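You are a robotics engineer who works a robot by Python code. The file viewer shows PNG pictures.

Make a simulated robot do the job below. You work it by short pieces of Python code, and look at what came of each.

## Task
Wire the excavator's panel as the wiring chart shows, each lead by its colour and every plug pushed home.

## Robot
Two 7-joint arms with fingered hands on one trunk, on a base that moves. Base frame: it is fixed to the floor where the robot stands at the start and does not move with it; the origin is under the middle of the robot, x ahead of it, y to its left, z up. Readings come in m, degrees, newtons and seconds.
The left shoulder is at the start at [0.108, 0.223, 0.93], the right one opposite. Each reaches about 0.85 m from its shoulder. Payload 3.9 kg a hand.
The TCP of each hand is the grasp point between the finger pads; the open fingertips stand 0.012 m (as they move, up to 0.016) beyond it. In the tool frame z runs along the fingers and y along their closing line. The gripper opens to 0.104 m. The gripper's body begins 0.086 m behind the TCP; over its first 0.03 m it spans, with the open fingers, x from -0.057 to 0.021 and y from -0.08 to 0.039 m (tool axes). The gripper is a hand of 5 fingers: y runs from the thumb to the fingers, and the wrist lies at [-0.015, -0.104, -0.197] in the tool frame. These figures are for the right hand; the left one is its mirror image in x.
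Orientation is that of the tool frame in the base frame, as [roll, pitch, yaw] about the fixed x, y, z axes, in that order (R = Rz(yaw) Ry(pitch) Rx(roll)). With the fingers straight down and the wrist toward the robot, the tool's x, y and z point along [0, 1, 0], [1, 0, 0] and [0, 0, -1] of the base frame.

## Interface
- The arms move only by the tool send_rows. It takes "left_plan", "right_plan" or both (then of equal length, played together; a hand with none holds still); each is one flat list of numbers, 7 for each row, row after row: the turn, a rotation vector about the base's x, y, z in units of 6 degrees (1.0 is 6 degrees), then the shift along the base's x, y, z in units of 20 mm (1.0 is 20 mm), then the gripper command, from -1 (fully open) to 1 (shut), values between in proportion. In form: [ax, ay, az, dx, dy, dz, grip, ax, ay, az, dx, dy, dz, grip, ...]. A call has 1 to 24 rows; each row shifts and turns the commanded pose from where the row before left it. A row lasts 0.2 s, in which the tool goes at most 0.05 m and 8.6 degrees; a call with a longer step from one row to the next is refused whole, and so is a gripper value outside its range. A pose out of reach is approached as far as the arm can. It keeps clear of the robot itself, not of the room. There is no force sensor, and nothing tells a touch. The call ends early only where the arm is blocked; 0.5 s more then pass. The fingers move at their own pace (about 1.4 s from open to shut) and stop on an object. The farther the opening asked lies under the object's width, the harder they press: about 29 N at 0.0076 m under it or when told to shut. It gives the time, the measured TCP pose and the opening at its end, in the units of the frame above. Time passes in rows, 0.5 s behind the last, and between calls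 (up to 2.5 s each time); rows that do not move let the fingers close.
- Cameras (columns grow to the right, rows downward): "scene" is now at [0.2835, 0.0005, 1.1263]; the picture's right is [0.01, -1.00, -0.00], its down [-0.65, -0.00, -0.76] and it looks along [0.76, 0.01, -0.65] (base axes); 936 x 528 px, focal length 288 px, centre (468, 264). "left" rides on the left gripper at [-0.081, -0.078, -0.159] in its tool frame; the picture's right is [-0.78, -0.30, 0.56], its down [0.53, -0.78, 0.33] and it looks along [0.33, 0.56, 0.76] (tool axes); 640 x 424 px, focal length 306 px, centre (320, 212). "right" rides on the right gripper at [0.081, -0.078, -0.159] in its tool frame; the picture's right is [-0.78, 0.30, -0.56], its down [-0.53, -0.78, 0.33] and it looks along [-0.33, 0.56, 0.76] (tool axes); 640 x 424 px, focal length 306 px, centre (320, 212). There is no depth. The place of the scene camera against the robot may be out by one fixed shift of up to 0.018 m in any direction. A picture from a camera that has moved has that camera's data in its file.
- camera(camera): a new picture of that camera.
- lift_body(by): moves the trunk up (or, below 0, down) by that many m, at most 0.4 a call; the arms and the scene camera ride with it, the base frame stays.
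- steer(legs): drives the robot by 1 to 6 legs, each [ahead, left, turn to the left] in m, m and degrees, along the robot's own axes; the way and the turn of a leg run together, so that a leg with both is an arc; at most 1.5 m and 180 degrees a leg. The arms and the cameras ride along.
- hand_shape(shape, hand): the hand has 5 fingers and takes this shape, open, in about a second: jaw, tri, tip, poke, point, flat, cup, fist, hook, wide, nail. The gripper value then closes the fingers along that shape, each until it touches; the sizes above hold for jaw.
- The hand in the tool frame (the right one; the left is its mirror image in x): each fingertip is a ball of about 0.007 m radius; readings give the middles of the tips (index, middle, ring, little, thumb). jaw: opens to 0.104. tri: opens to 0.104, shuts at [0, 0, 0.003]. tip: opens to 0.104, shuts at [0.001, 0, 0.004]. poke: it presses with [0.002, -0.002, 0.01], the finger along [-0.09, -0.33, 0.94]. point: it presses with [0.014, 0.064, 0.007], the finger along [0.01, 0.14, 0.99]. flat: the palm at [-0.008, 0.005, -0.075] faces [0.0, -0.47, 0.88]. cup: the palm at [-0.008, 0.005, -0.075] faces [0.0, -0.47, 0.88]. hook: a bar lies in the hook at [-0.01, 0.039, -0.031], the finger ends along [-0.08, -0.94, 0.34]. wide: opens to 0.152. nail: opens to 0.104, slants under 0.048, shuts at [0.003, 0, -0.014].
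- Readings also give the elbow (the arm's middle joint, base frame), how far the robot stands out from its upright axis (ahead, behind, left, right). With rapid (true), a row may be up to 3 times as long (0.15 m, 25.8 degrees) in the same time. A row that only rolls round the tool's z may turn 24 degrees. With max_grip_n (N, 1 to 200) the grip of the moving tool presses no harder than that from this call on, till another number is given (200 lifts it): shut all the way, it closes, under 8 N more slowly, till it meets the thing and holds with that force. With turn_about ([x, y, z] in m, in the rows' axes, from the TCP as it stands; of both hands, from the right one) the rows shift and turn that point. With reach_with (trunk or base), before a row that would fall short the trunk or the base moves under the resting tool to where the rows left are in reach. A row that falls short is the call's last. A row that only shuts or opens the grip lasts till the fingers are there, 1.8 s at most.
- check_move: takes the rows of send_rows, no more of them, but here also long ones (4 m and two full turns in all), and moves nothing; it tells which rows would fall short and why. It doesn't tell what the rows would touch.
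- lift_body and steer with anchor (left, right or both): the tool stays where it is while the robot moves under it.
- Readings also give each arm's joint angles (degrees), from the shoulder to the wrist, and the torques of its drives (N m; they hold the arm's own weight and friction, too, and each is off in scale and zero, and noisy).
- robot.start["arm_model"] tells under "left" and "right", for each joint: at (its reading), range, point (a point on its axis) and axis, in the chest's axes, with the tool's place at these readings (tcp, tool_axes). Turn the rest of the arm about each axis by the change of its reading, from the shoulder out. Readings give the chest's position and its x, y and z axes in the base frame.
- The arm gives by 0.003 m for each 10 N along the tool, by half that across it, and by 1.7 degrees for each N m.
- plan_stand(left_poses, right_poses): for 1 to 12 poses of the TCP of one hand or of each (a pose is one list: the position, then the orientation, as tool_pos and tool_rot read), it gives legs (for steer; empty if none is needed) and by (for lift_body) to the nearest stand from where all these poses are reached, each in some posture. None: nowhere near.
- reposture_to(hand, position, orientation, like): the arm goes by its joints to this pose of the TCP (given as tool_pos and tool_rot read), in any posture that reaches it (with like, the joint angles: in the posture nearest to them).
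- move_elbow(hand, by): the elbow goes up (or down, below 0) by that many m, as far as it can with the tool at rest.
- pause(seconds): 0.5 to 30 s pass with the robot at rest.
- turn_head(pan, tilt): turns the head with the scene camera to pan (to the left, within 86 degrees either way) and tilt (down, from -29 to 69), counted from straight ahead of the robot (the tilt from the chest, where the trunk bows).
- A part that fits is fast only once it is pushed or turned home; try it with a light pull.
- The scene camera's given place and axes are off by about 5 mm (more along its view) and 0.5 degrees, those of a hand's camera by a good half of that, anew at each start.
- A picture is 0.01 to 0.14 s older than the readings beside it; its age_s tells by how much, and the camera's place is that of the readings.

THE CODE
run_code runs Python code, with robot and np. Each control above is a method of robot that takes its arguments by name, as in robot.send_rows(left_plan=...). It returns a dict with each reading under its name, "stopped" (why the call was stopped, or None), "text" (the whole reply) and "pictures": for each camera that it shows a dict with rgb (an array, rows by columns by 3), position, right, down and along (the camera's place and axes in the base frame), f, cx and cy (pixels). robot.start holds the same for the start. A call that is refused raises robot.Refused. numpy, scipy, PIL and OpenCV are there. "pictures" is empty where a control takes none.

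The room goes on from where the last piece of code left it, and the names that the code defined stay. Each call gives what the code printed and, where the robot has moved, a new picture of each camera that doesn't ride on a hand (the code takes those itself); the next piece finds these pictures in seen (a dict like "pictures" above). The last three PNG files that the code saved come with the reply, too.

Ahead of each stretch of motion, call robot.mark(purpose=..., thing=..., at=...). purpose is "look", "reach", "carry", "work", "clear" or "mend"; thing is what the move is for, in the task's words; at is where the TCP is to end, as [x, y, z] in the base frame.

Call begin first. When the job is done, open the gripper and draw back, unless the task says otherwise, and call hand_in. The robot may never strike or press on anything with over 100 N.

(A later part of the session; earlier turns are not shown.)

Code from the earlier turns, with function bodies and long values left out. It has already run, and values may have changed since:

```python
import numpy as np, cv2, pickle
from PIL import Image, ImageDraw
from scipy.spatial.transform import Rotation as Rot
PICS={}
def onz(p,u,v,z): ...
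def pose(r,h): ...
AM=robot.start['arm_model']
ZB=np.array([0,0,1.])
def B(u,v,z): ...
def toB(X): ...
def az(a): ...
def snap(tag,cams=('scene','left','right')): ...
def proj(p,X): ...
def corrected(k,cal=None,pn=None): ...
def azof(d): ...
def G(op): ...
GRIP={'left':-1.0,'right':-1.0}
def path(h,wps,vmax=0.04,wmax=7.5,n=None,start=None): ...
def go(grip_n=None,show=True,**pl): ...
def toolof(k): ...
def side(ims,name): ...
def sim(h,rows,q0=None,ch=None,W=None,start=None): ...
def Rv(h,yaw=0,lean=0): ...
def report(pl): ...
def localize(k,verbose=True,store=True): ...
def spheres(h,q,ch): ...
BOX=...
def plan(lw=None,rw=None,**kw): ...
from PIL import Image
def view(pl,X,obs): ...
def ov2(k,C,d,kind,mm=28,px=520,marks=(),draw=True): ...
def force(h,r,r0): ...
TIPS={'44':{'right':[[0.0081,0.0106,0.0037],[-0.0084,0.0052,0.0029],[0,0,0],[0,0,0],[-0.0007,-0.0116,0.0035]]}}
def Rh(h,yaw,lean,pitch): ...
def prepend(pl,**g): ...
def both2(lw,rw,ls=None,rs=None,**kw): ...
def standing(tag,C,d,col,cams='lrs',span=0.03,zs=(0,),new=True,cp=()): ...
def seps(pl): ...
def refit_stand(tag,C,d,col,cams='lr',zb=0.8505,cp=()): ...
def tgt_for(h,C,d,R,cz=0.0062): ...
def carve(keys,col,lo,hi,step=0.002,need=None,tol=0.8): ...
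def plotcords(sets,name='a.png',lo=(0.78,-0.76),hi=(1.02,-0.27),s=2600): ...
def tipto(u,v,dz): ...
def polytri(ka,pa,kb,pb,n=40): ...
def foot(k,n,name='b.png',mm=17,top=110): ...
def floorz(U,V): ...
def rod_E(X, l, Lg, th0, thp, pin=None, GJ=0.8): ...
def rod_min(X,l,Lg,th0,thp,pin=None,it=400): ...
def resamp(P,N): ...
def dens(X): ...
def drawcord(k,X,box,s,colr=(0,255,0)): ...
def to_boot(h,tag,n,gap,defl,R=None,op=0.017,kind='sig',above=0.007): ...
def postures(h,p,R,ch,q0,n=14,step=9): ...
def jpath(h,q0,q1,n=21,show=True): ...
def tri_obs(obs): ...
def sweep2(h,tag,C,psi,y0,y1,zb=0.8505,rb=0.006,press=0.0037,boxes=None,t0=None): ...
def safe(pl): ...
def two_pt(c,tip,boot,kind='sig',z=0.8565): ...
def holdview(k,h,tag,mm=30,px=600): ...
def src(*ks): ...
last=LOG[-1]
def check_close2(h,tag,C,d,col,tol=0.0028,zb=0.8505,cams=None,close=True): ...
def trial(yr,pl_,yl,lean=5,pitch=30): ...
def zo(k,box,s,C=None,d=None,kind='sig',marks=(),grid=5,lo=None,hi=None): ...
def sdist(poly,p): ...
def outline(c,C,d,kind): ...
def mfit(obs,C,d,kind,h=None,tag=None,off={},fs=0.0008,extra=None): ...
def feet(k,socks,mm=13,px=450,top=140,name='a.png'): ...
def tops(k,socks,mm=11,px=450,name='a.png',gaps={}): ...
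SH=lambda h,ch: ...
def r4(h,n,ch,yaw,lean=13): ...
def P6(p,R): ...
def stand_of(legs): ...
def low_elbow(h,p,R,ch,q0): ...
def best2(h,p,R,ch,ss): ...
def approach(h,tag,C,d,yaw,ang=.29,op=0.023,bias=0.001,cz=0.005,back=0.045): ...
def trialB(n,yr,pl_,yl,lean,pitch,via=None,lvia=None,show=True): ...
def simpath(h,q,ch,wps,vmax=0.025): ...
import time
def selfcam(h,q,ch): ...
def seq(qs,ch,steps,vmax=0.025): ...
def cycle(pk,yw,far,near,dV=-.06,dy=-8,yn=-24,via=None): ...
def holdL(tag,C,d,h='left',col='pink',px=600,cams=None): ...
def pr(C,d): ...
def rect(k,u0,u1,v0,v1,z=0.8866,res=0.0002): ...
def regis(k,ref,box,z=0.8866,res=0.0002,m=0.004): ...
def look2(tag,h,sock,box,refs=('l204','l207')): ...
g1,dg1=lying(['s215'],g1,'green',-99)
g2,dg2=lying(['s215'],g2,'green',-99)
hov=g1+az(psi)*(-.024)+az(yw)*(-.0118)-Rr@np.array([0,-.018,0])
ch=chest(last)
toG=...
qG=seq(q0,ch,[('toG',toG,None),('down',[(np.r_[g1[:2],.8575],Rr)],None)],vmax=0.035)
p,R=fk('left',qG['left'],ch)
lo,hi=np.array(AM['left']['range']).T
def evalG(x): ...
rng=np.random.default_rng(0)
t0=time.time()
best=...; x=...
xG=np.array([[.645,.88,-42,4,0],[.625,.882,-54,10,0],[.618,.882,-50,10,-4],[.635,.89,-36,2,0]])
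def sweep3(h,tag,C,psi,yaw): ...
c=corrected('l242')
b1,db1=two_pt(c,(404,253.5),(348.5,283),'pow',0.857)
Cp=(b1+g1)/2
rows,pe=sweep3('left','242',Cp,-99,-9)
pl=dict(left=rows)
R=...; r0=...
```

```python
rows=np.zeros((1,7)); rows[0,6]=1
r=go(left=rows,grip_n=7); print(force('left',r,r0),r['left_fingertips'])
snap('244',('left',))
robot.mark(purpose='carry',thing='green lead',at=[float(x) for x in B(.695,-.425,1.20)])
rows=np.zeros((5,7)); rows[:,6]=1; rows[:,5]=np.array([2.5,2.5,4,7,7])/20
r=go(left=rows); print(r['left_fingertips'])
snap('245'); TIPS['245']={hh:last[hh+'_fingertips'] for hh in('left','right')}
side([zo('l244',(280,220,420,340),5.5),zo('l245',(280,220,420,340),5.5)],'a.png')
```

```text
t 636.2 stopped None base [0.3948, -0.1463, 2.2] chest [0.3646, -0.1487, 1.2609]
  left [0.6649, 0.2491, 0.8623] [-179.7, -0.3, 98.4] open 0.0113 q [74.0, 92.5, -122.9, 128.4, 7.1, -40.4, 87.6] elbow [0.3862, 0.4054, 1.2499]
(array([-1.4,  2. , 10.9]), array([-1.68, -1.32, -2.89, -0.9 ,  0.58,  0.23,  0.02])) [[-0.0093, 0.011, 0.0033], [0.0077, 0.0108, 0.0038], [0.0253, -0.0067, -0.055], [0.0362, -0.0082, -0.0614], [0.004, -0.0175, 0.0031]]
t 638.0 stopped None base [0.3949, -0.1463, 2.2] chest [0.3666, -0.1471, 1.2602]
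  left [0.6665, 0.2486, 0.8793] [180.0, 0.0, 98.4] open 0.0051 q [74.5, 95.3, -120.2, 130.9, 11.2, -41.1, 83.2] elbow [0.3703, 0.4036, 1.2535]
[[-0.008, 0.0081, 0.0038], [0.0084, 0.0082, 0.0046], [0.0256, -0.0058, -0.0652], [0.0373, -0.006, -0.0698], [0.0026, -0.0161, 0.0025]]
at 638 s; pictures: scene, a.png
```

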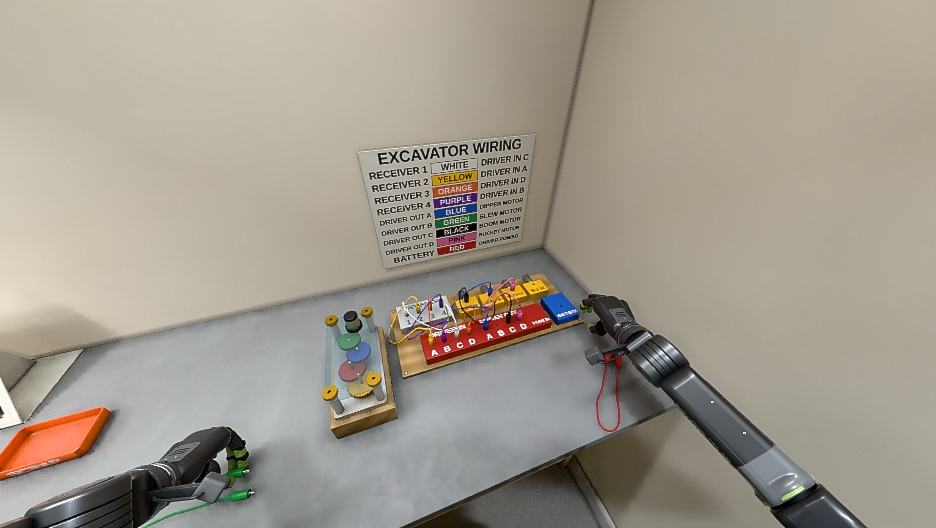

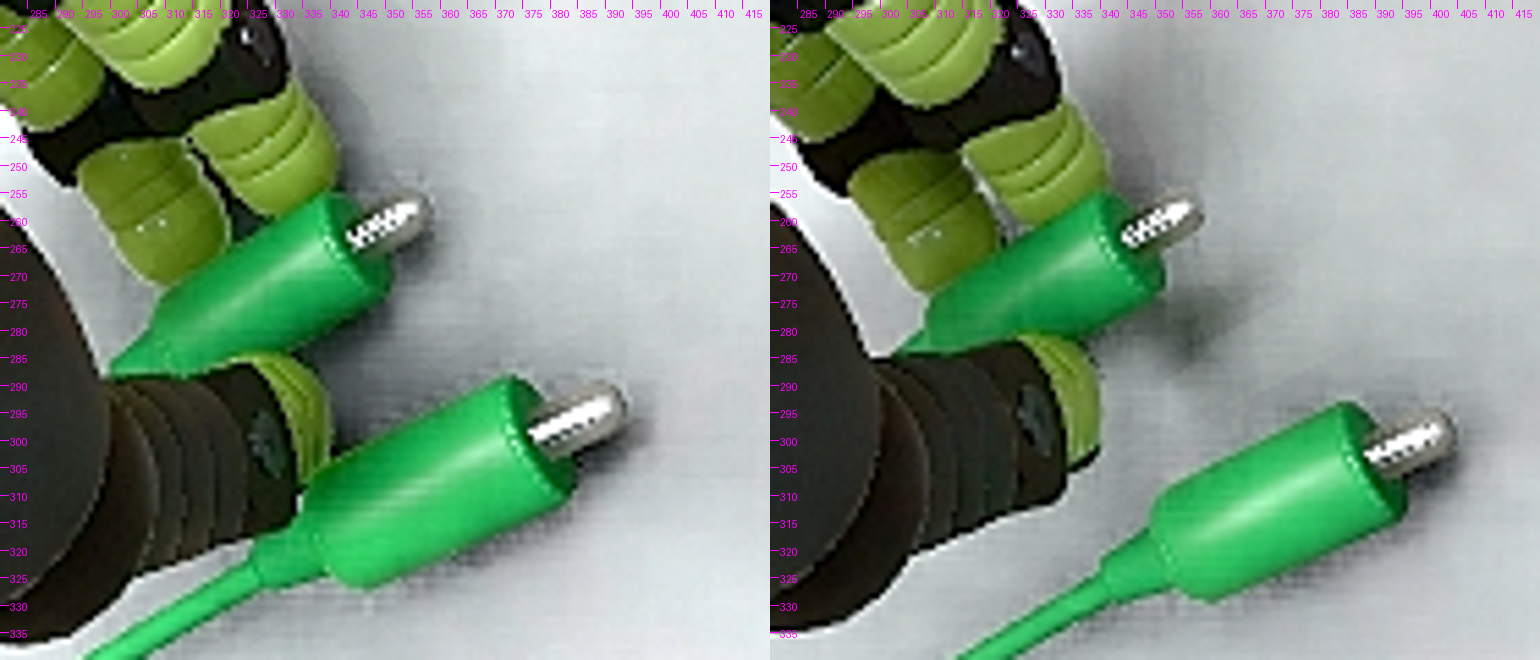

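```python
lw=[(B(.693,.015,.886),Rv('left',-17,0),1)]+[(B(xG[i,0],V,xG[i,1]),Rh('left',*xG[i,2:]),1) for i,V in enumerate((-.04,-.12,-.20,-.28))]+[(B(.645,-.35,.97),Rv('left',-31,0),1)]
pl=plan(lw=lw,vmax=0.026,wmax=7)
if safe(pl):
    r=go(**pl); print(r['left_fingertips'])
    snap('246'); TIPS['246']={hh:last[hh+'_fingertips'] for hh in('left','right')}
    for c in 'slr': localize(c+'246')
    o=Image.new('RGB',(1280,424))
    o.paste(Image.fromarray(PICS['l246']['rgb']),(0,0)); o.paste(Image.fromarray(PICS['r246']['rgb']),(640,0)); o.save('b.png')
```

```text
left 20 q [ 69.  22. -92. 130.  31. -95.  88.] elbow end [ 0.71 -0.02  1.15] minV -0.017 minZ 1.123 wrist [ 0.56 -0.28  1.17] err 0.0 margin 7.0
[(0.03, 'l:gearbase', 8, 'little'), (0.031, 'l:gear', 8, 'mcp2'), (0.071, 'l:bench', 11, 'mcp'), (0.13, 'l:panel', 15, 'mcp2')]
safe
t 643.1 stopped None base [0.3949, -0.1463, 2.2] chest [0.3679, -0.1484, 1.2601]
  left [0.7195, -0.1405, 0.9713] [-179.6, 0.0, 76.2] open 0.0043 q [68.7, 22.9, -91.1, 131.0, 32.1, -95.2, 87.6] elbow [0.6842, 0.1946, 1.1457]
[[-0.0087, 0.0086, 0.0042], [0.0084, 0.0082, 0.0046], [0.0249, -0.0039, -0.066], [0.0369, -0.0054, -0.0702], [0.0046, -0.0156, 0.0027]]
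s246 6 marks rms 0.12 pn [-0.   0.   0.1] [-0.   -0.01 -0.01]
l246 1 marks rms 0.06 pn [0.1 0.6 0. ] [ 0.04 -0.01  0.06]
r246 2 marks rms 0.18 pn [ 0.1  0.4 -0.7] [-0.03  0.02  0.06]
at 643 s; pictures: scene, b.png
```

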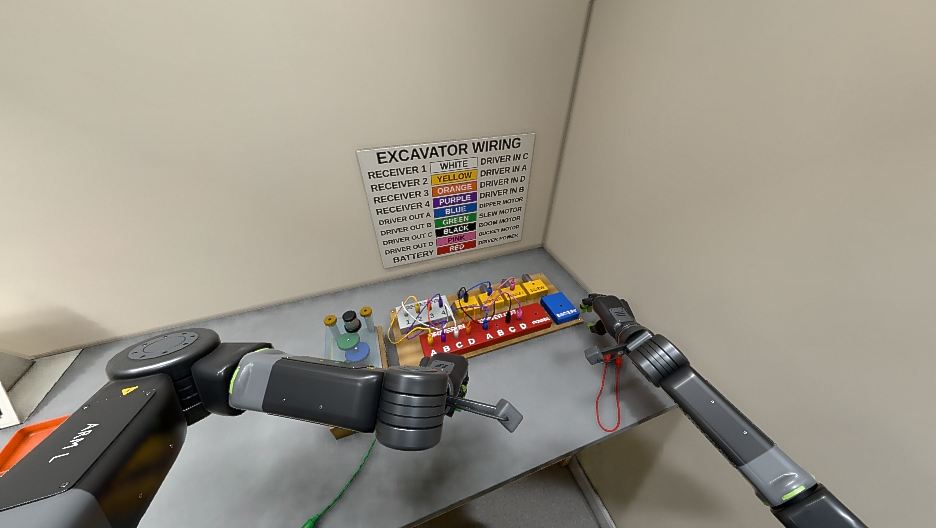

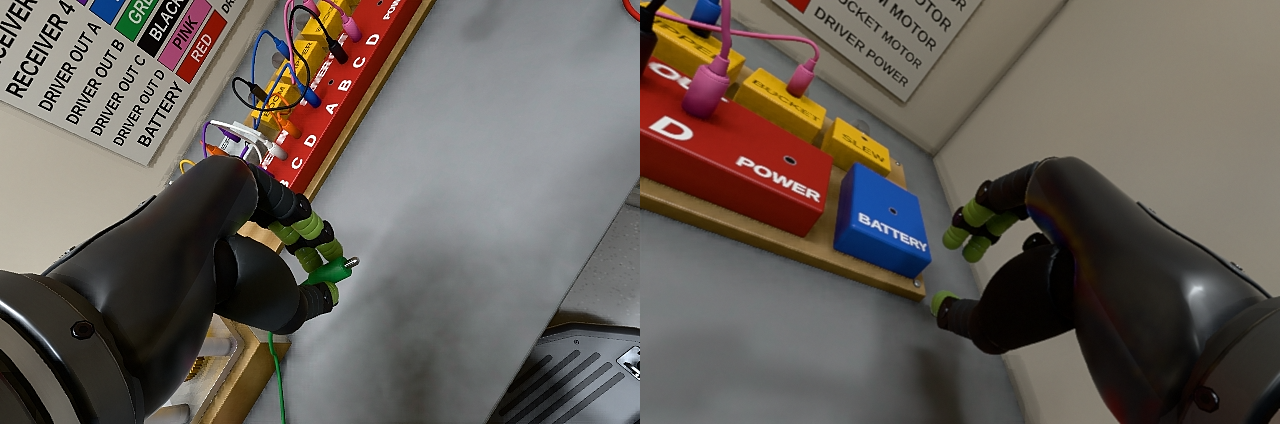

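```python
print(toB(onz(corrected('s246'),308,524,.857)).round(3))
lw=[(B(.658,-.40,1.08),Rv('left',-30,0),1),(B(.672,-.425,1.19),Rv('left',-32,0),1,.014),(B(.688,-.438,1.222),Rv('left',-33,0),1,.008),(B(.69,-.436,1.205),Rv('left',-33,0),1,.006),(B(.686,-.424,1.199),Rv('left',-33,0),1,.006)]
rw=[(B(.745,-.68,.92),Rh('right',-10,4,24),G(.026)),(B(.728,-.58,.91),Rh('right',-6,12,8),G(.026)),(B(.722,-.49,.897),Rh('right',-6,14,4),G(.026))]
pl=both2(lw,rw,vmax=0.02); view(pl,B(.715,-.385,.87),'right')
if safe(pl):
    r=go(**pl); print(r['left_fingertips'])
```

```text
[ 0.594 -0.08   0.857]
left 26 q [  91.    9.  -65.  111.   62. -106.   73.] elbow end [ 0.72 -0.1   1.28] minV -0.116 minZ 1.153 wrist [ 0.6  -0.35  1.4 ] err 0.0 margin 8.0
right 26 q [ 19.  36. -37. 117.  26. -66.  42.] elbow end [ 0.34 -0.68  1.01] minV -0.73 minZ 1.007 wrist [ 0.6  -0.54  1.08] err 0.0 margin 27.0
[(0.047, 'r:wallR', 8, 'elbow'), (0.051, 'r:pOD', 15, 'fing'), (0.053, 'r:pOC', 19, 'fing'), (0.054, 'r:pOA', 24, 'fing'), (0.067, 'r:pID', 25, 'fing')]
right cam sees at [145. 243.] dist 0.216 elev 64.0 az 34 [(0.049, 'r:wrist'), (0.057, 'r:flange'), (0.064, 'r:cuff')]
head [(0.054, 'r:cam'), (0.077, 'l:wrist'), (0.088, 'r:tips')]
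safe
t 649.3 stopped None base [0.3949, -0.1463, 2.2] chest [0.3676, -0.1501, 1.2609]
  left [0.7817, -0.1996, 1.198] [179.6, -0.2, 74.7] open 0.0048 q [102.1, 12.1, -76.1, 110.9, 69.8, -95.3, 79.0] elbow [0.7118, 0.1375, 1.3365]
  right [0.8369, -0.2511, 0.8968] [175.6, -14.0, 102.6] open 0.0245 q [18.6, 35.4, -36.2, 116.2, 26.1, -65.5, 41.9] elbow [0.5243, -0.5441, 1.0055]
[[-0.0093, 0.0074, 0.0043], [0.0084, 0.0082, 0.0046], [0.0249, -0.0039, -0.066], [0.0369, -0.0054, -0.0702], [0.0046, -0.0156, 0.0027]]
at 649 s; pictures: scene
```

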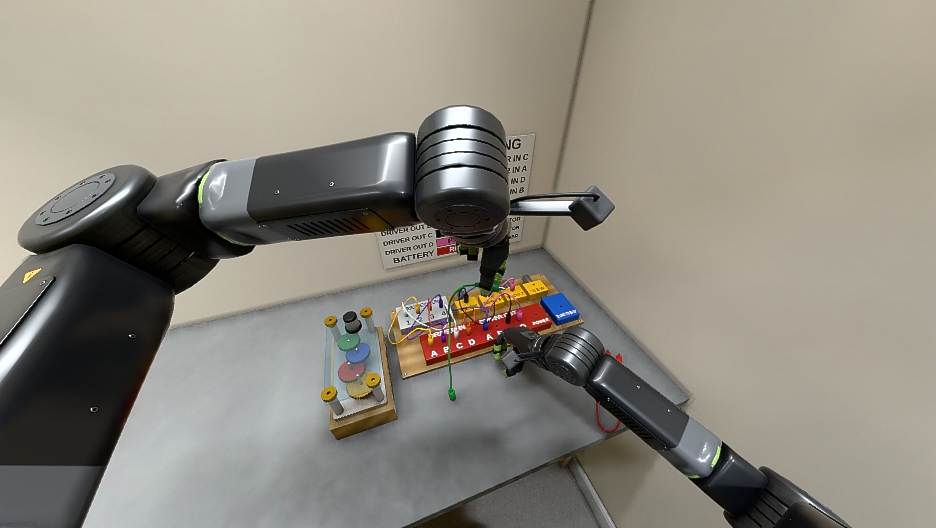

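```python
snap('247'); TIPS['247']={hh:last[hh+'_fingertips'] for hh in('left','right')}
for c in 'slr': localize(c+'247')
o=Image.new('RGB',(1280,424))
o.paste(Image.fromarray(PICS['l247']['rgb']),(0,0)); o.paste(Image.fromarray(PICS['r247']['rgb']),(640,0)); o.save('b.png')
zo('s247',(400,260,540,420),5.5,grid=10).save('a.png')
```

```text
s247 8 marks rms 0.15 pn [ 0.  -0.2  0. ] [-0.01 -0.    0.02]
l247 6 marks rms 0.11 pn [ 0.1  0.8 -0.1] [0.13 0.02 0.11]
r247 1 marks rms 0.07 pn [-0.1 -0.7  0.4] [-0.05 -0.03 -0.08]
at 649 s; pictures: b.png, a.png
```

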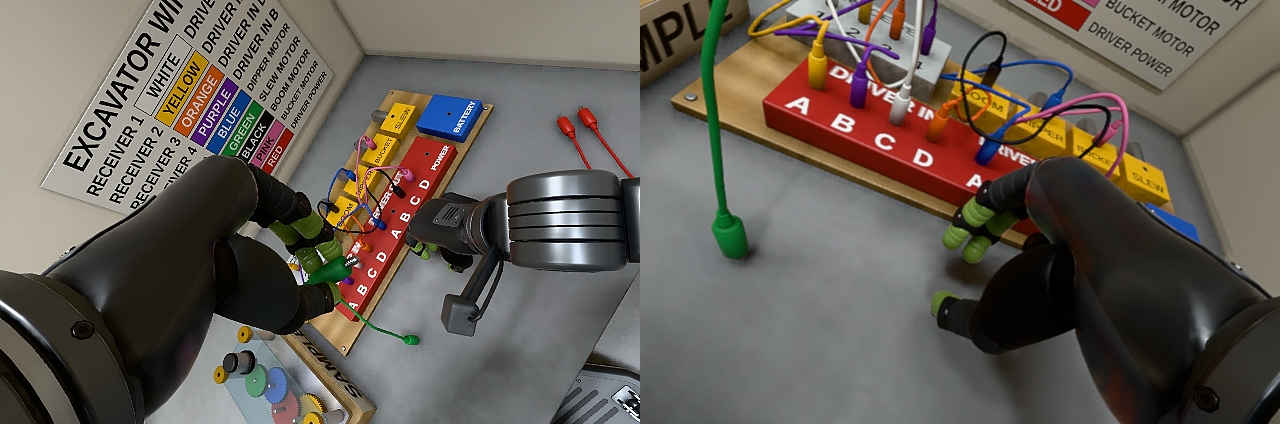

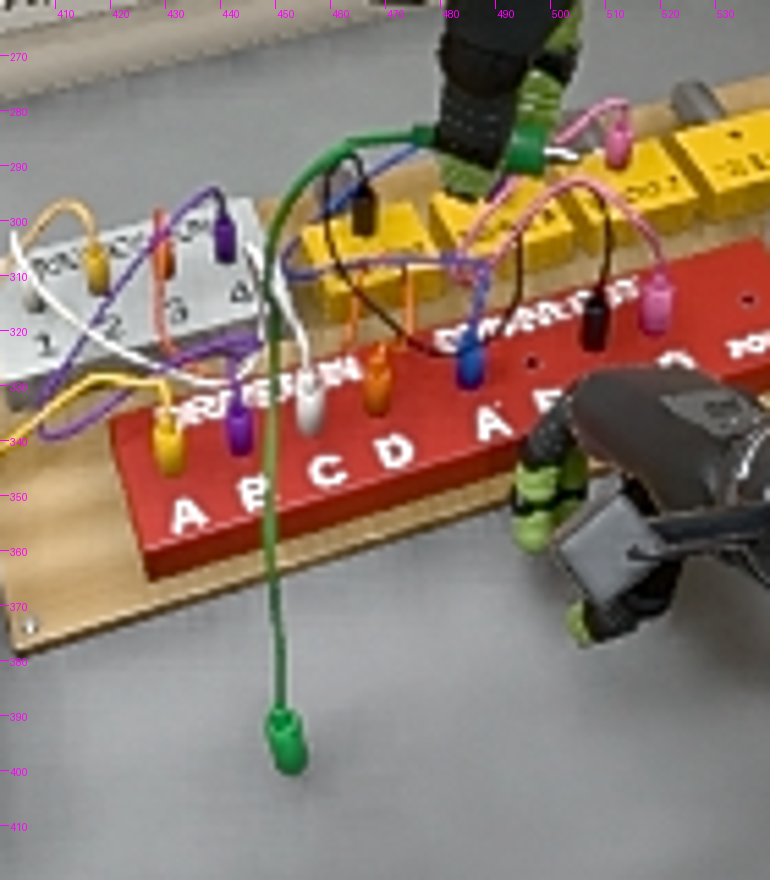

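```python
X=tri_obs([('s247',452,395),('l247',411,340),('r247',91,236)])
Ct_,dt_=standing('247',X,-ZB,'green',new=False,span=0.006)
Ct_,dt_=refit_stand('247',Ct_,dt_,'green',cams='lrs')
c=corrected('r247'); g=PICS['r247']['rgb'].astype(int); gr=(g[...,1]-np.maximum(g[...,0],g[...,2])).clip(0)
pts=[]
for v in (195,170,140,110,80,50,20,3):
    w_=gr[v,50:110].astype(float); w_=w_*(w_>w_.max()*.5); pts.append((50.5+(w_*np.arange(60)).sum()/w_.sum(),v+.5))
print(np.round(pts,1).tolist())
polytri('r247',pts,'s247',[(451,391),(450.8,385),(450.3,375),(449.3,365),(449,355),(449,345),(449.3,330),(449.3,315)])
```

```text
[ 0.7103 -0.3619  0.8706] [('s247', [-0.32, -0.36]), ('l247', [0.22, -0.33]), ('r247', [-1.04, 1.29])]
coarse 2.83 [ 0.7103 -0.3619  0.8706] [ 0.  0. -1.]
fit n [26, 37, 35] rms 0.97 C [ 0.7104 -0.3628  0.8705] d [-0.146 -0.087 -0.985] sd mm [0.09 0.17 0.38] deg [0.2 0.6]
tip z 0.8486 tilt 9.8
fit n [23, 37, 35] rms 1.0 C [ 0.7102 -0.3629  0.871 ] d [-0.143 -0.084 -0.986] sd mm [0.08 0.17 0.36] deg [0.2 0.6]
[[80.9, 195.5], [77.9, 170.5], [74.9, 140.5], [71.8, 110.5], [67.3, 80.5], [67.7, 50.5], [74.9, 20.5], [78.8, 3.5]]
(np.float64(80.9), 195.5) [[0.7148, -0.3627, 0.022]]
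(np.float64(77.88083538083538), 170.5) [[0.7174, -0.3636, 0.0393]]
(np.float64(74.86418511066398), 140.5) [[0.7206, -0.3643, 0.0561]]
(np.float64(71.80532786885246), 110.5) [[0.7235, -0.3647, 0.0701]]
(np.float64(67.34683098591549), 80.5) [[0.7252, -0.3653, 0.0829]]
(np.float64(67.6748427672956), 50.5) [[0.7279, -0.3663, 0.0935]]
(np.float64(74.94937428896473), 20.5) [[0.7323, -0.3679, 0.1024]]
(np.float64(78.7578947368421), 3.5) [[0.7345, -0.3688, 0.1072]]
at 649 s; pictures: a.png
```

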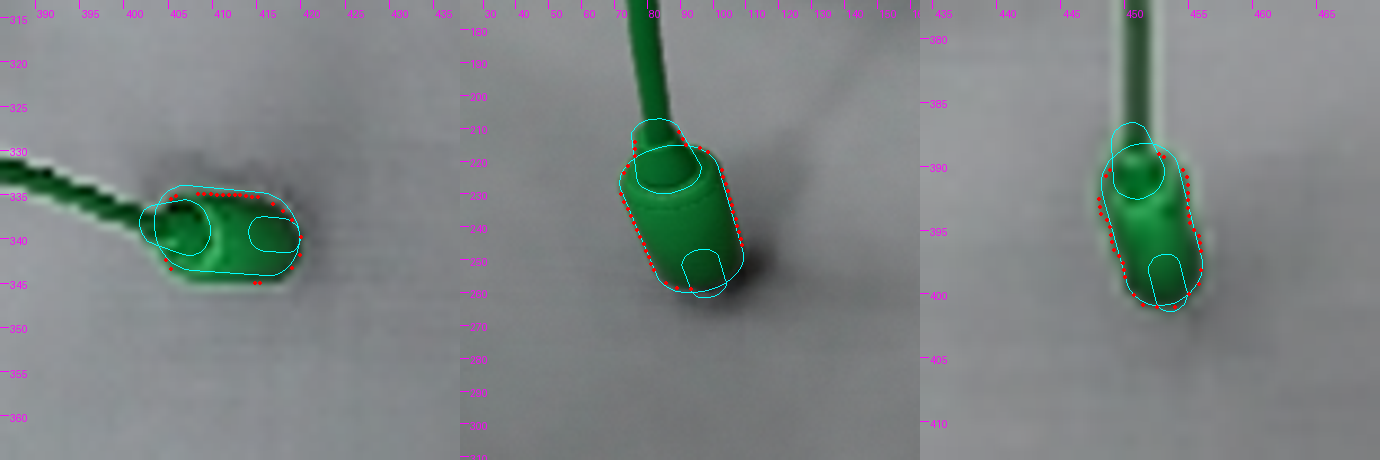

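```python
cord=np.array([B(.7148,-.3627,.9086),B(.7174,-.3636,.926),B(.7206,-.3643,.9427),B(.7235,-.3647,.9567),B(.7252,-.3653,.9695),B(.7323,-.3679,.989)])
Ct_=Ct_+dt_*(-0.0008)
for yaw,ang in ((-10,.33),(-20,.35),(-30,.35)):
    rows,tg,Rg=approach('right','247',Ct_,dt_,yaw,ang=ang,cz=.007); print(((cord-tg)@Rg*1000).round().tolist()); print()
```

```text
in-hand dir [-0.33 -0.08  0.94]
right 9 q [ 21.  16. -48. 114.   9. -83.  53.] elbow end [ 0.38 -0.58  0.97] minV -0.67 minZ 0.967 wrist [ 0.6  -0.4   1.07] err 0.0 margin 25.0
[(0.059, 'r:panel', 8, 'mcp'), (0.06, 'r:pOA', 0, 'fing'), (0.067, 'r:pIB', 8, 'fing'), (0.067, 'r:pID', 0, 'fing')]
target [ 0.7106 -0.3627  0.8787] z axis [-0.    0.23 -0.97]
[[8.0, 3.0, -29.0], [11.0, 5.0, -46.0], [15.0, 7.0, -63.0], [18.0, 9.0, -76.0], [21.0, 11.0, -89.0], [24.0, 17.0, -109.0]]

in-hand dir [-0.35 -0.08  0.93]
right 10 q [ 18.  13. -48. 115.  -1. -87.  61.] elbow end [ 0.38 -0.56  0.96] minV -0.67 minZ 0.957 wrist [ 0.59 -0.38  1.07] err 0.0 margin 22.0
[(0.062, 'r:pOA', 0, 'fing'), (0.064, 'r:panel', 9, 'mcp'), (0.069, 'r:bench', 9, 'mcp'), (0.069, 'r:pID', 0, 'fing')]
target [ 0.7105 -0.3627  0.8788] z axis [ 0.05  0.22 -0.97]
[[8.0, 3.0, -29.0], [12.0, 6.0, -46.0], [16.0, 8.0, -62.0], [20.0, 11.0, -76.0], [23.0, 12.0, -88.0], [28.0, 19.0, -107.0]]

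in-hand dir [-0.35 -0.08  0.93]
right 10 q [ 16.   8. -49. 114. -11. -92.  67.] elbow end [ 0.37 -0.54  0.95] minV -0.667 minZ 0.95 wrist [ 0.59 -0.36  1.07] err 0.0 margin 21.0
[(0.064, 'r:pOA', 0, 'fing'), (0.069, 'r:panel', 9, 'mcp'), (0.07, 'r:bench', 9, 'mcp'), (0.071, 'r:pID', 0, 'fing')]
target [ 0.7104 -0.3625  0.8788] z axis [ 0.1   0.18 -0.98]
[[8.0, 4.0, -29.0], [12.0, 6.0, -46.0], [17.0, 10.0, -62.0], [21.0, 12.0, -75.0], [24.0, 14.0, -88.0], [29.0, 21.0, -106.0]]
at 649 s; pictures: none, as the robot has not moved
```

```python
rows,tg,Rg=approach('right','247',Ct_,dt_,-20,ang=.35,cz=.007,bias=0.0)
pl=dict(right=rows)
if safe(pl):
    robot.mark(purpose='reach',thing='green lead, second plug',at=[float(x) for x in tg])
    r=go(**pl)
    ok,Cc,dc=check_close2('right','248',Ct_,dt_,'green',cams='r',close=False); print(ok)
    t,R=toolof('r248'); print('expected in tool',(R.T@(Ct_-t)*1000).round(1),(R.T@dt_).round(2))
    side([ov2('r248',Cc,dc,'pow',mm=30,px=650),ov2('r248',Ct_,dt_,'pow',mm=30,px=650)],'a.png')
```

```text
in-hand dir [-0.35 -0.08  0.93]
right 10 q [ 18.  13. -48. 115.  -1. -87.  61.] elbow end [ 0.38 -0.56  0.96] minV -0.67 minZ 0.957 wrist [ 0.59 -0.38  1.07] err 0.0 margin 22.0
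[(0.062, 'r:pOA', 0, 'fing'), (0.064, 'r:panel', 9, 'mcp'), (0.069, 'r:bench', 9, 'mcp'), (0.069, 'r:pID', 0, 'fing')]
target [ 0.7102 -0.3636  0.8788] z axis [ 0.05  0.22 -0.97]
safe
t 652.5 stopped None base [0.3949, -0.1463, 2.2] chest [0.3693, -0.1489, 1.2595]
  right [0.7841, -0.1353, 0.8777] [-178.4, -13.0, 86.7] open 0.0245 q [17.8, 12.9, -48.1, 115.0, -1.0, -87.2, 60.9] elbow [0.5276, -0.4273, 0.9573]
fit n [27] rms 1.19 C [ 0.7091 -0.3625  0.8731] d [-0.127 -0.107 -0.986] sd mm [0.35 0.17 0.65] deg [1.2 0.5]
at the fingertips [0.1 1.3] centre z 0.006 [-0.36 -0.06  0.93]
True
expected in tool [-1.   2.6  7.3] [-0.35 -0.08  0.93]
at 652 s; pictures: scene, a.png
```

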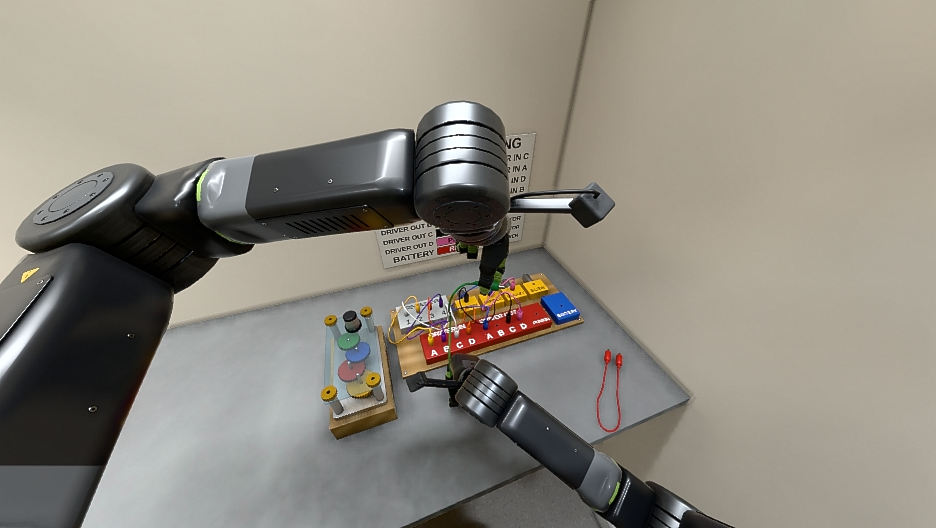

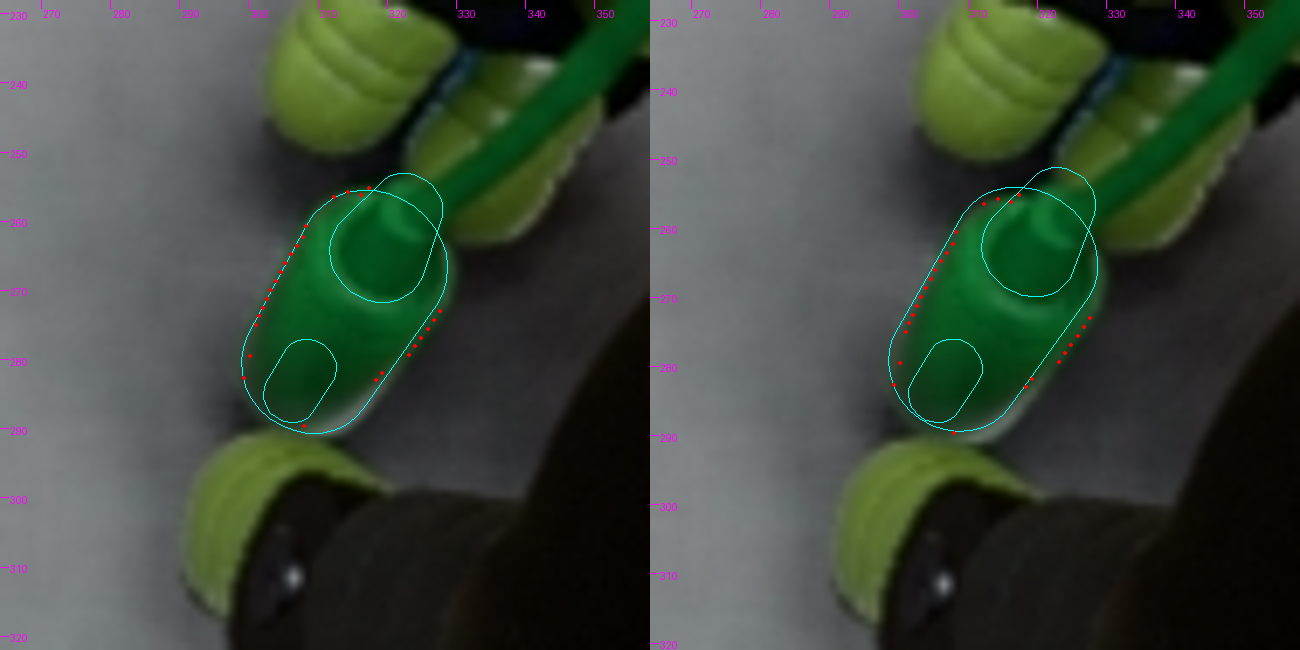

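```python
rows=np.zeros((2,7)); rows[0,3:6]=R@np.array([-.0006,.0006,-.0008])/.02; rows[0,6]=G(.021); rows[1,6]=1
r=go(right=rows,grip_n=9); print(r['right_fingertips'])
snap('249',('right',)); zo('r249',(280,230,360,310),8).save('a.png')
pR,RR=pose(last,'right')
lw=[(B(.71,-.36,1.11),Rv('left',-36,0),1),(B(.70,-.362,.98),Rv('left',-42,0),1),(B(.692,-.385,.875),Rv('left',-48,0),1)]
rw=[(pR+B(0,-.014,.012),RR,1),(B(.725,-.50,.90),Rh('right',-12,13,4),1),(B(.728,-.555,.965),Rh('right',-8,14,8),1),(B(.718,-.53,1.04),Rh('right',-8,14,10),1)]
pl=both2(lw,rw,vmax=0.019); seps(pl); safe(pl)
```

```text
t 654.2 stopped None base [0.3949, -0.1463, 2.2] chest [0.3694, -0.1488, 1.2595]
  right [0.7858, -0.1365, 0.8784] [-178.4, -13.0, 86.7] open 0.0072 q [17.9, 13.1, -47.9, 114.9, -0.8, -87.0, 60.8] elbow [0.5296, -0.4255, 0.9539]
[[0.009, 0.0122, 0.0038], [-0.0093, 0.0094, 0.0039], [-0.0244, -0.0067, -0.0588], [-0.0356, -0.0072, -0.0659], [0.0001, -0.0112, 0.0015]]
left 20 q [  68.   24. -102.  112.   27.  -63.   72.] elbow end [ 0.71 -0.01  1.14] minV -0.071 minZ 1.139 wrist [ 0.63 -0.3   1.07] err 0.0 margin 19.0
right 20 q [ 29.  43. -27. 129.  39. -79.  45.] elbow end [ 0.36 -0.72  1.05] minV -0.723 minZ 0.958 wrist [ 0.57 -0.57  1.21] err 0.0 margin 15.0
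[(0.032, 'arms', 5, ('tips', 'cam')), (0.052, 'r:pOA', 8, 'fing'), (0.053, 'r:pOC', 10, 'fing'), (0.054, 'r:wallR', 17, 'elbow'), (0.059, 'r:pID', 5, 'fing')]
sep [0.31, 0.29, 0.27, 0.26, 0.25, 0.24, 0.23, 0.22, 0.22, 0.21, 0.2, 0.2, 0.19, 0.19, 0.19, 0.19, 0.2, 0.21, 0.22, 0.22]
zL [1.19, 1.18, 1.16, 1.15, 1.13, 1.12, 1.1, 1.08, 1.07, 1.05, 1.03, 1.01, 0.99, 0.97, 0.95, 0.94, 0.92, 0.9, 0.88, 0.88]
zR [0.89, 0.89, 0.89, 0.89, 0.9, 0.9, 0.9, 0.9, 0.9, 0.9, 0.91, 0.93, 0.94, 0.96, 0.97, 0.99, 1.0, 1.02, 1.03, 1.04]
safe
at 654 s; pictures: scene, a.png
```

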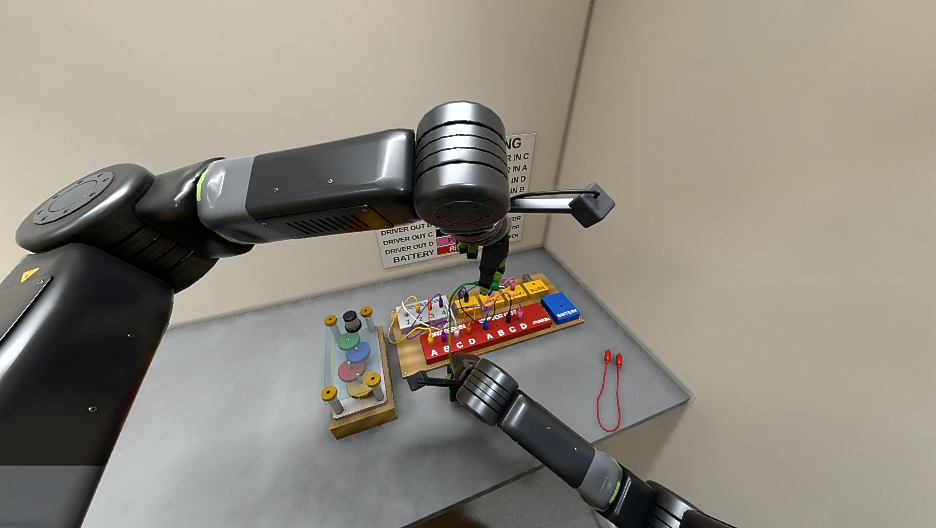

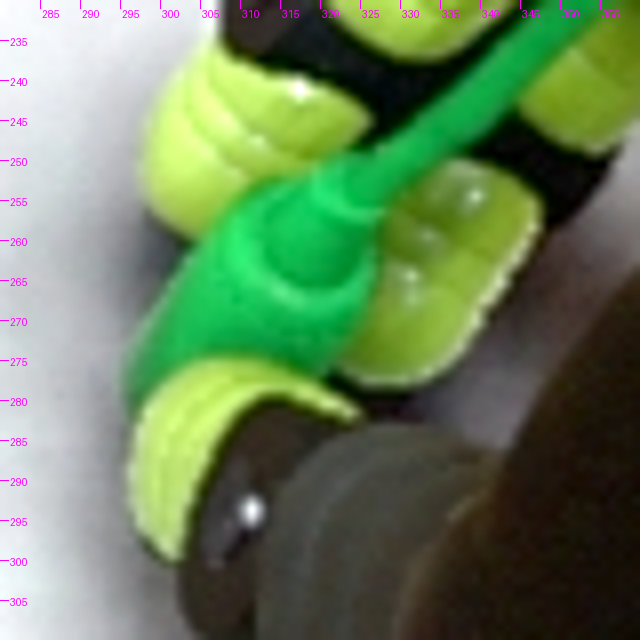

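```python
robot.mark(purpose='carry',thing='green lead: lower the first plug to stand it upright',at=[float(x) for x in lw[-1][0]])
r=go(**pl); print(r['left_fingertips'],r['right_fingertips'])
snap('250'); TIPS['250']={hh:last[hh+'_fingertips'] for hh in('left','right')}
for c in 'slr': localize(c+'250')
o=Image.new('RGB',(1280,424))
o.paste(Image.fromarray(PICS['l250']['rgb']),(0,0)); o.paste(Image.fromarray(PICS['r250']['rgb']),(640,0)); o.save('b.png')
zo('s250',(400,270,570,440),5,grid=10).save('a.png')
```

```text
t 658.6 stopped None base [0.3949, -0.1463, 2.2] chest [0.3683, -0.1484, 1.2588]
  left [0.7758, -0.1624, 0.8752] [-179.9, 0.3, 59.4] open 0.0048 q [67.4, 24.0, -101.7, 111.6, 27.3, -63.1, 71.5] elbow [0.6766, 0.2009, 1.1391]
  right [0.8439, -0.2911, 1.0394] [169.9, -13.8, 101.7] open 0.0077 q [29.4, 42.4, -26.5, 128.9, 38.6, -79.9, 45.5] elbow [0.56, -0.5772, 1.0526]
[[-0.0088, 0.0077, 0.0042], [0.0084, 0.0082, 0.0046], [0.0249, -0.0039, -0.066], [0.0369, -0.0054, -0.0702], [0.0045, -0.0157, 0.0033]] [[0.0095, 0.0114, 0.004], [-0.0095, 0.0083, 0.0023], [-0.0257, -0.0042, -0.0654], [-0.0374, -0.0064, -0.0695], [0.0001, -0.01, 0.0009]]
s250 3 marks rms 0.09 pn [-0.2 -0.1  0.2] [-0.02 -0.01 -0.02]
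l250 1 marks rms 0.07 pn [ 0.1  0.8 -0.2] [0.04 0.01 0.07]
r250 1 marks rms 0.09 pn [-0.7  0.3 -0.5] [0.02 0.09 0.02]
at 659 s; pictures: scene, b.png, a.png
```

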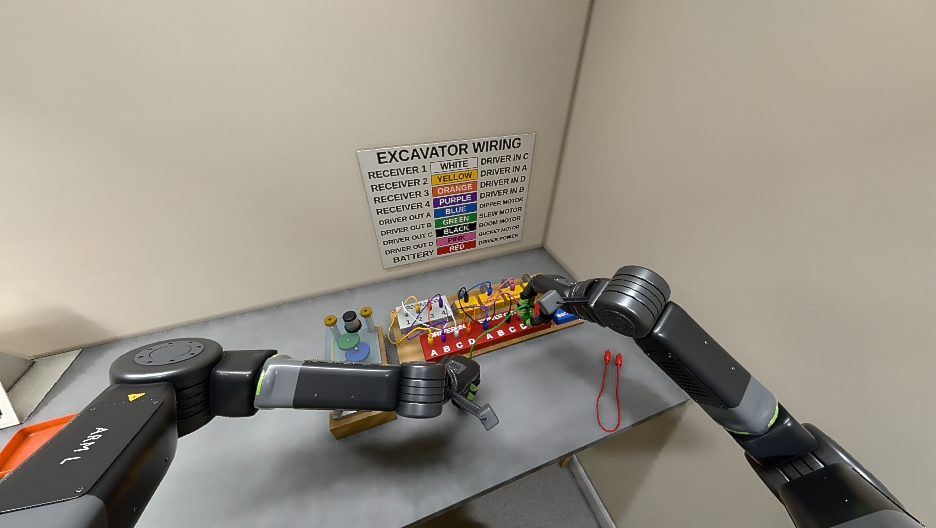

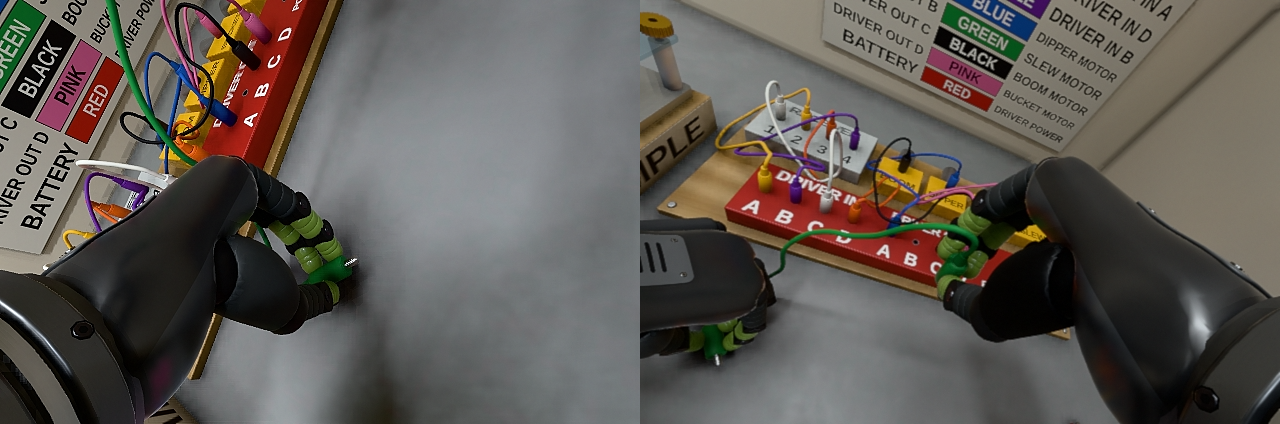

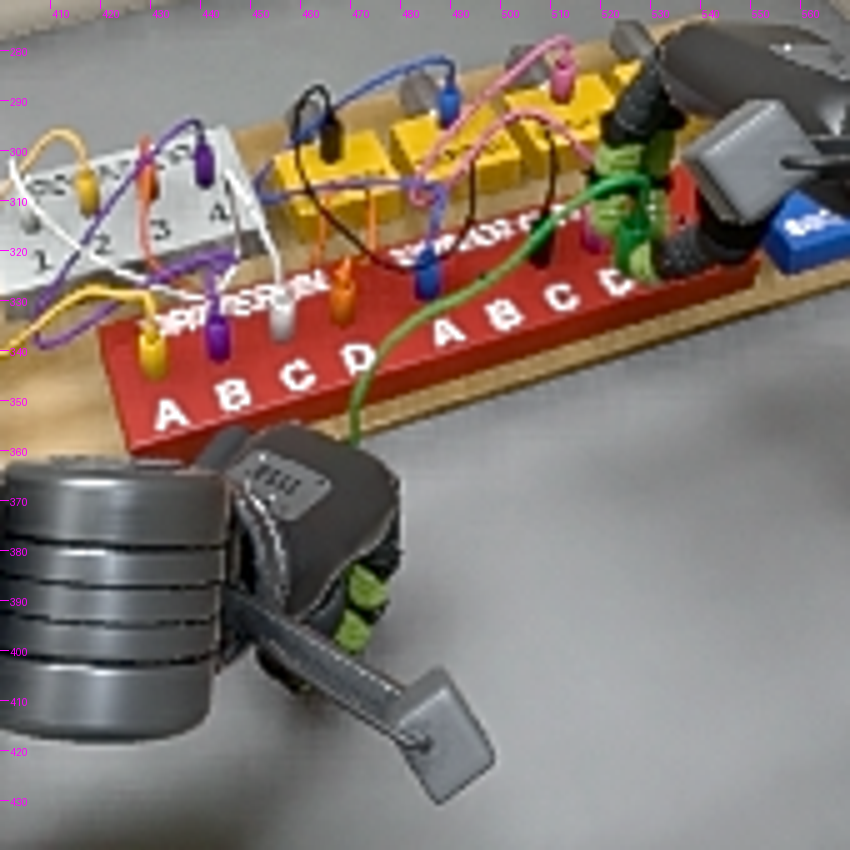

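```python
pL,RL=pose(last,'left'); pR,RR=pose(last,'right')
GRIP['left']=G(.032)
lw=[(pL+B(-.004,.002,.02),RL,G(.032)),(B(.682,-.372,.90),Rh('left',-25,3,2),G(.03))]
rw=[(B(.712,-.525,1.09),RR,1),(B(.703,-.52,1.142),Rh('right',-8,14,11),1)]
pl=both2(lw,rw,vmax=0.014,wmax=4); pl=prepend(pl)
if safe(pl):
    r=go(**pl); print(r['right_fingertips'])
```

```text
left 9 q [ 63.  22. -97. 119.  21. -85.  93.] elbow end [ 0.7  -0.02  1.12] minV -0.016 minZ 1.116 wrist [ 0.59 -0.3   1.09] err 0.0 margin 25.0
right 9 q [ 46.  40. -23. 133.  49. -96.  51.] elbow end [ 0.42 -0.73  1.09] minV -0.726 minZ 1.054 wrist [ 0.56 -0.56  1.31] err 0.0 margin 11.0
[(0.051, 'r:wallR', 7, 'elbow'), (0.075, 'l:bench', 0, 'mcp'), (0.078, 'l:panel', 0, 'mcp2'), (0.079, 'l:gear', 8, 'little'), (0.082, 'l:gearbase', 8, 'little')]
safe
t 662.7 stopped None base [0.3949, -0.1463, 2.2] chest [0.3683, -0.1485, 1.2586]
  left [0.7615, -0.1495, 0.8999] [178.3, 2.9, 82.2] open 0.0291 q [63.9, 22.1, -97.6, 118.5, 21.3, -84.6, 92.9] elbow [0.6711, 0.1914, 1.1205]
  right [0.8265, -0.2847, 1.1434] [168.7, -14.0, 102.4] open 0.0061 q [46.0, 40.7, -23.9, 133.4, 49.7, -95.7, 50.9] elbow [0.6188, -0.5658, 1.0945]
[[0.0095, 0.0114, 0.004], [-0.0078, 0.0078, 0.0046], [-0.0257, -0.0042, -0.0654], [-0.0374, -0.0064, -0.0695], [0.0006, -0.0108, 0.0035]]
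at 663 s; pictures: scene
```

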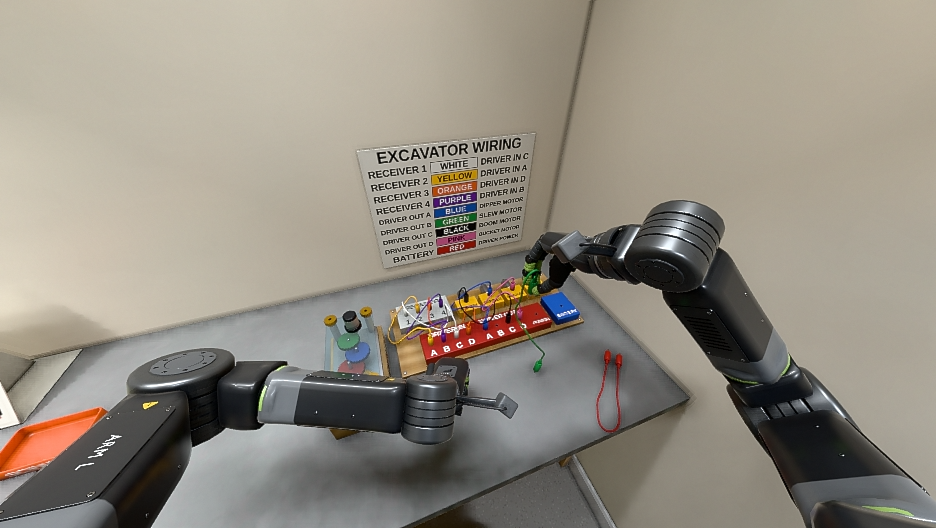

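```python
snap('251'); TIPS['251']={hh:last[hh+'_fingertips'] for hh in('left','right')}
for c in 'slr': localize(c+'251')
o=Image.new('RGB',(1280,424))
o.paste(Image.fromarray(PICS['l251']['rgb']),(0,0)); o.paste(Image.fromarray(PICS['r251']['rgb']),(640,0)); o.save('b.png')
zo('s251',(420,240,600,420),5,grid=10).save('a.png')
```

```text
s251 4 marks rms 0.13 pn [ 0.1  0.1 -0. ] [-0.   -0.01  0.  ]
l251 1 marks rms 0.01 pn [-0.1 -0.  -0.1] [ 0.    0.01 -0.  ]
r251 2 marks rms 0.06 pn [ 0.1  0.  -0.4] [-0.01  0.03 -0.04]
at 666 s; pictures: b.png, a.png
```

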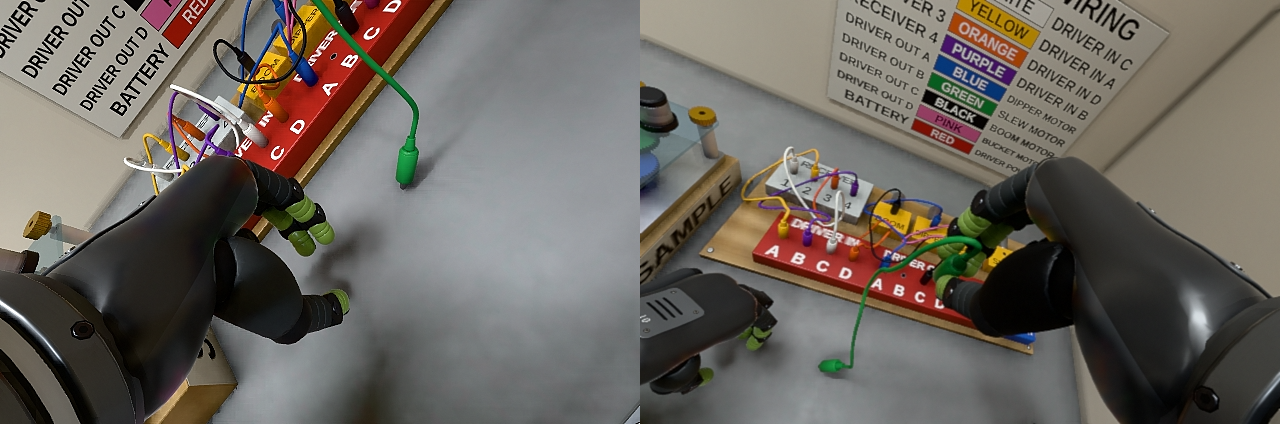

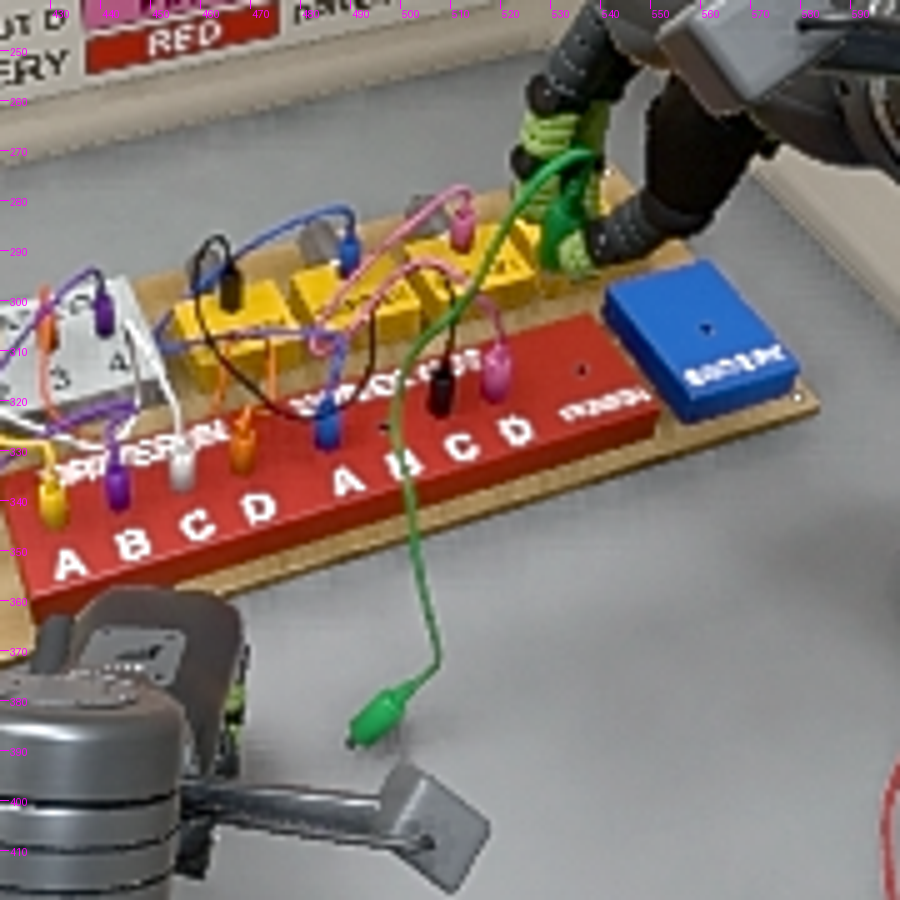

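```python
snap('252'); TIPS['252']={hh:last[hh+'_fingertips'] for hh in('left','right')}
for c in 'slr': localize(c+'252')
o=Image.new('RGB',(1750,900)); o.paste(zo('l252',(330,20,450,200),5),(0,0)); o.paste(zo('r252',(165,260,275,385),7.2),(610,0)); o.paste(zo('s252',(480,330,520,400),8.5),(1405,0)); o.save('a.png')
```

```text
s252 5 marks rms 0.12 pn [0. 0. 0.] [-0.01 -0.02  0.  ]
l252 1 marks rms 0.01 pn [-0.   0.  -0.1] [ 0.    0.01 -0.  ]
r252 2 marks rms 0.07 pn [ 0.1  0.1 -0.4] [ 0.    0.03 -0.03]
at 667 s; pictures: a.png
```

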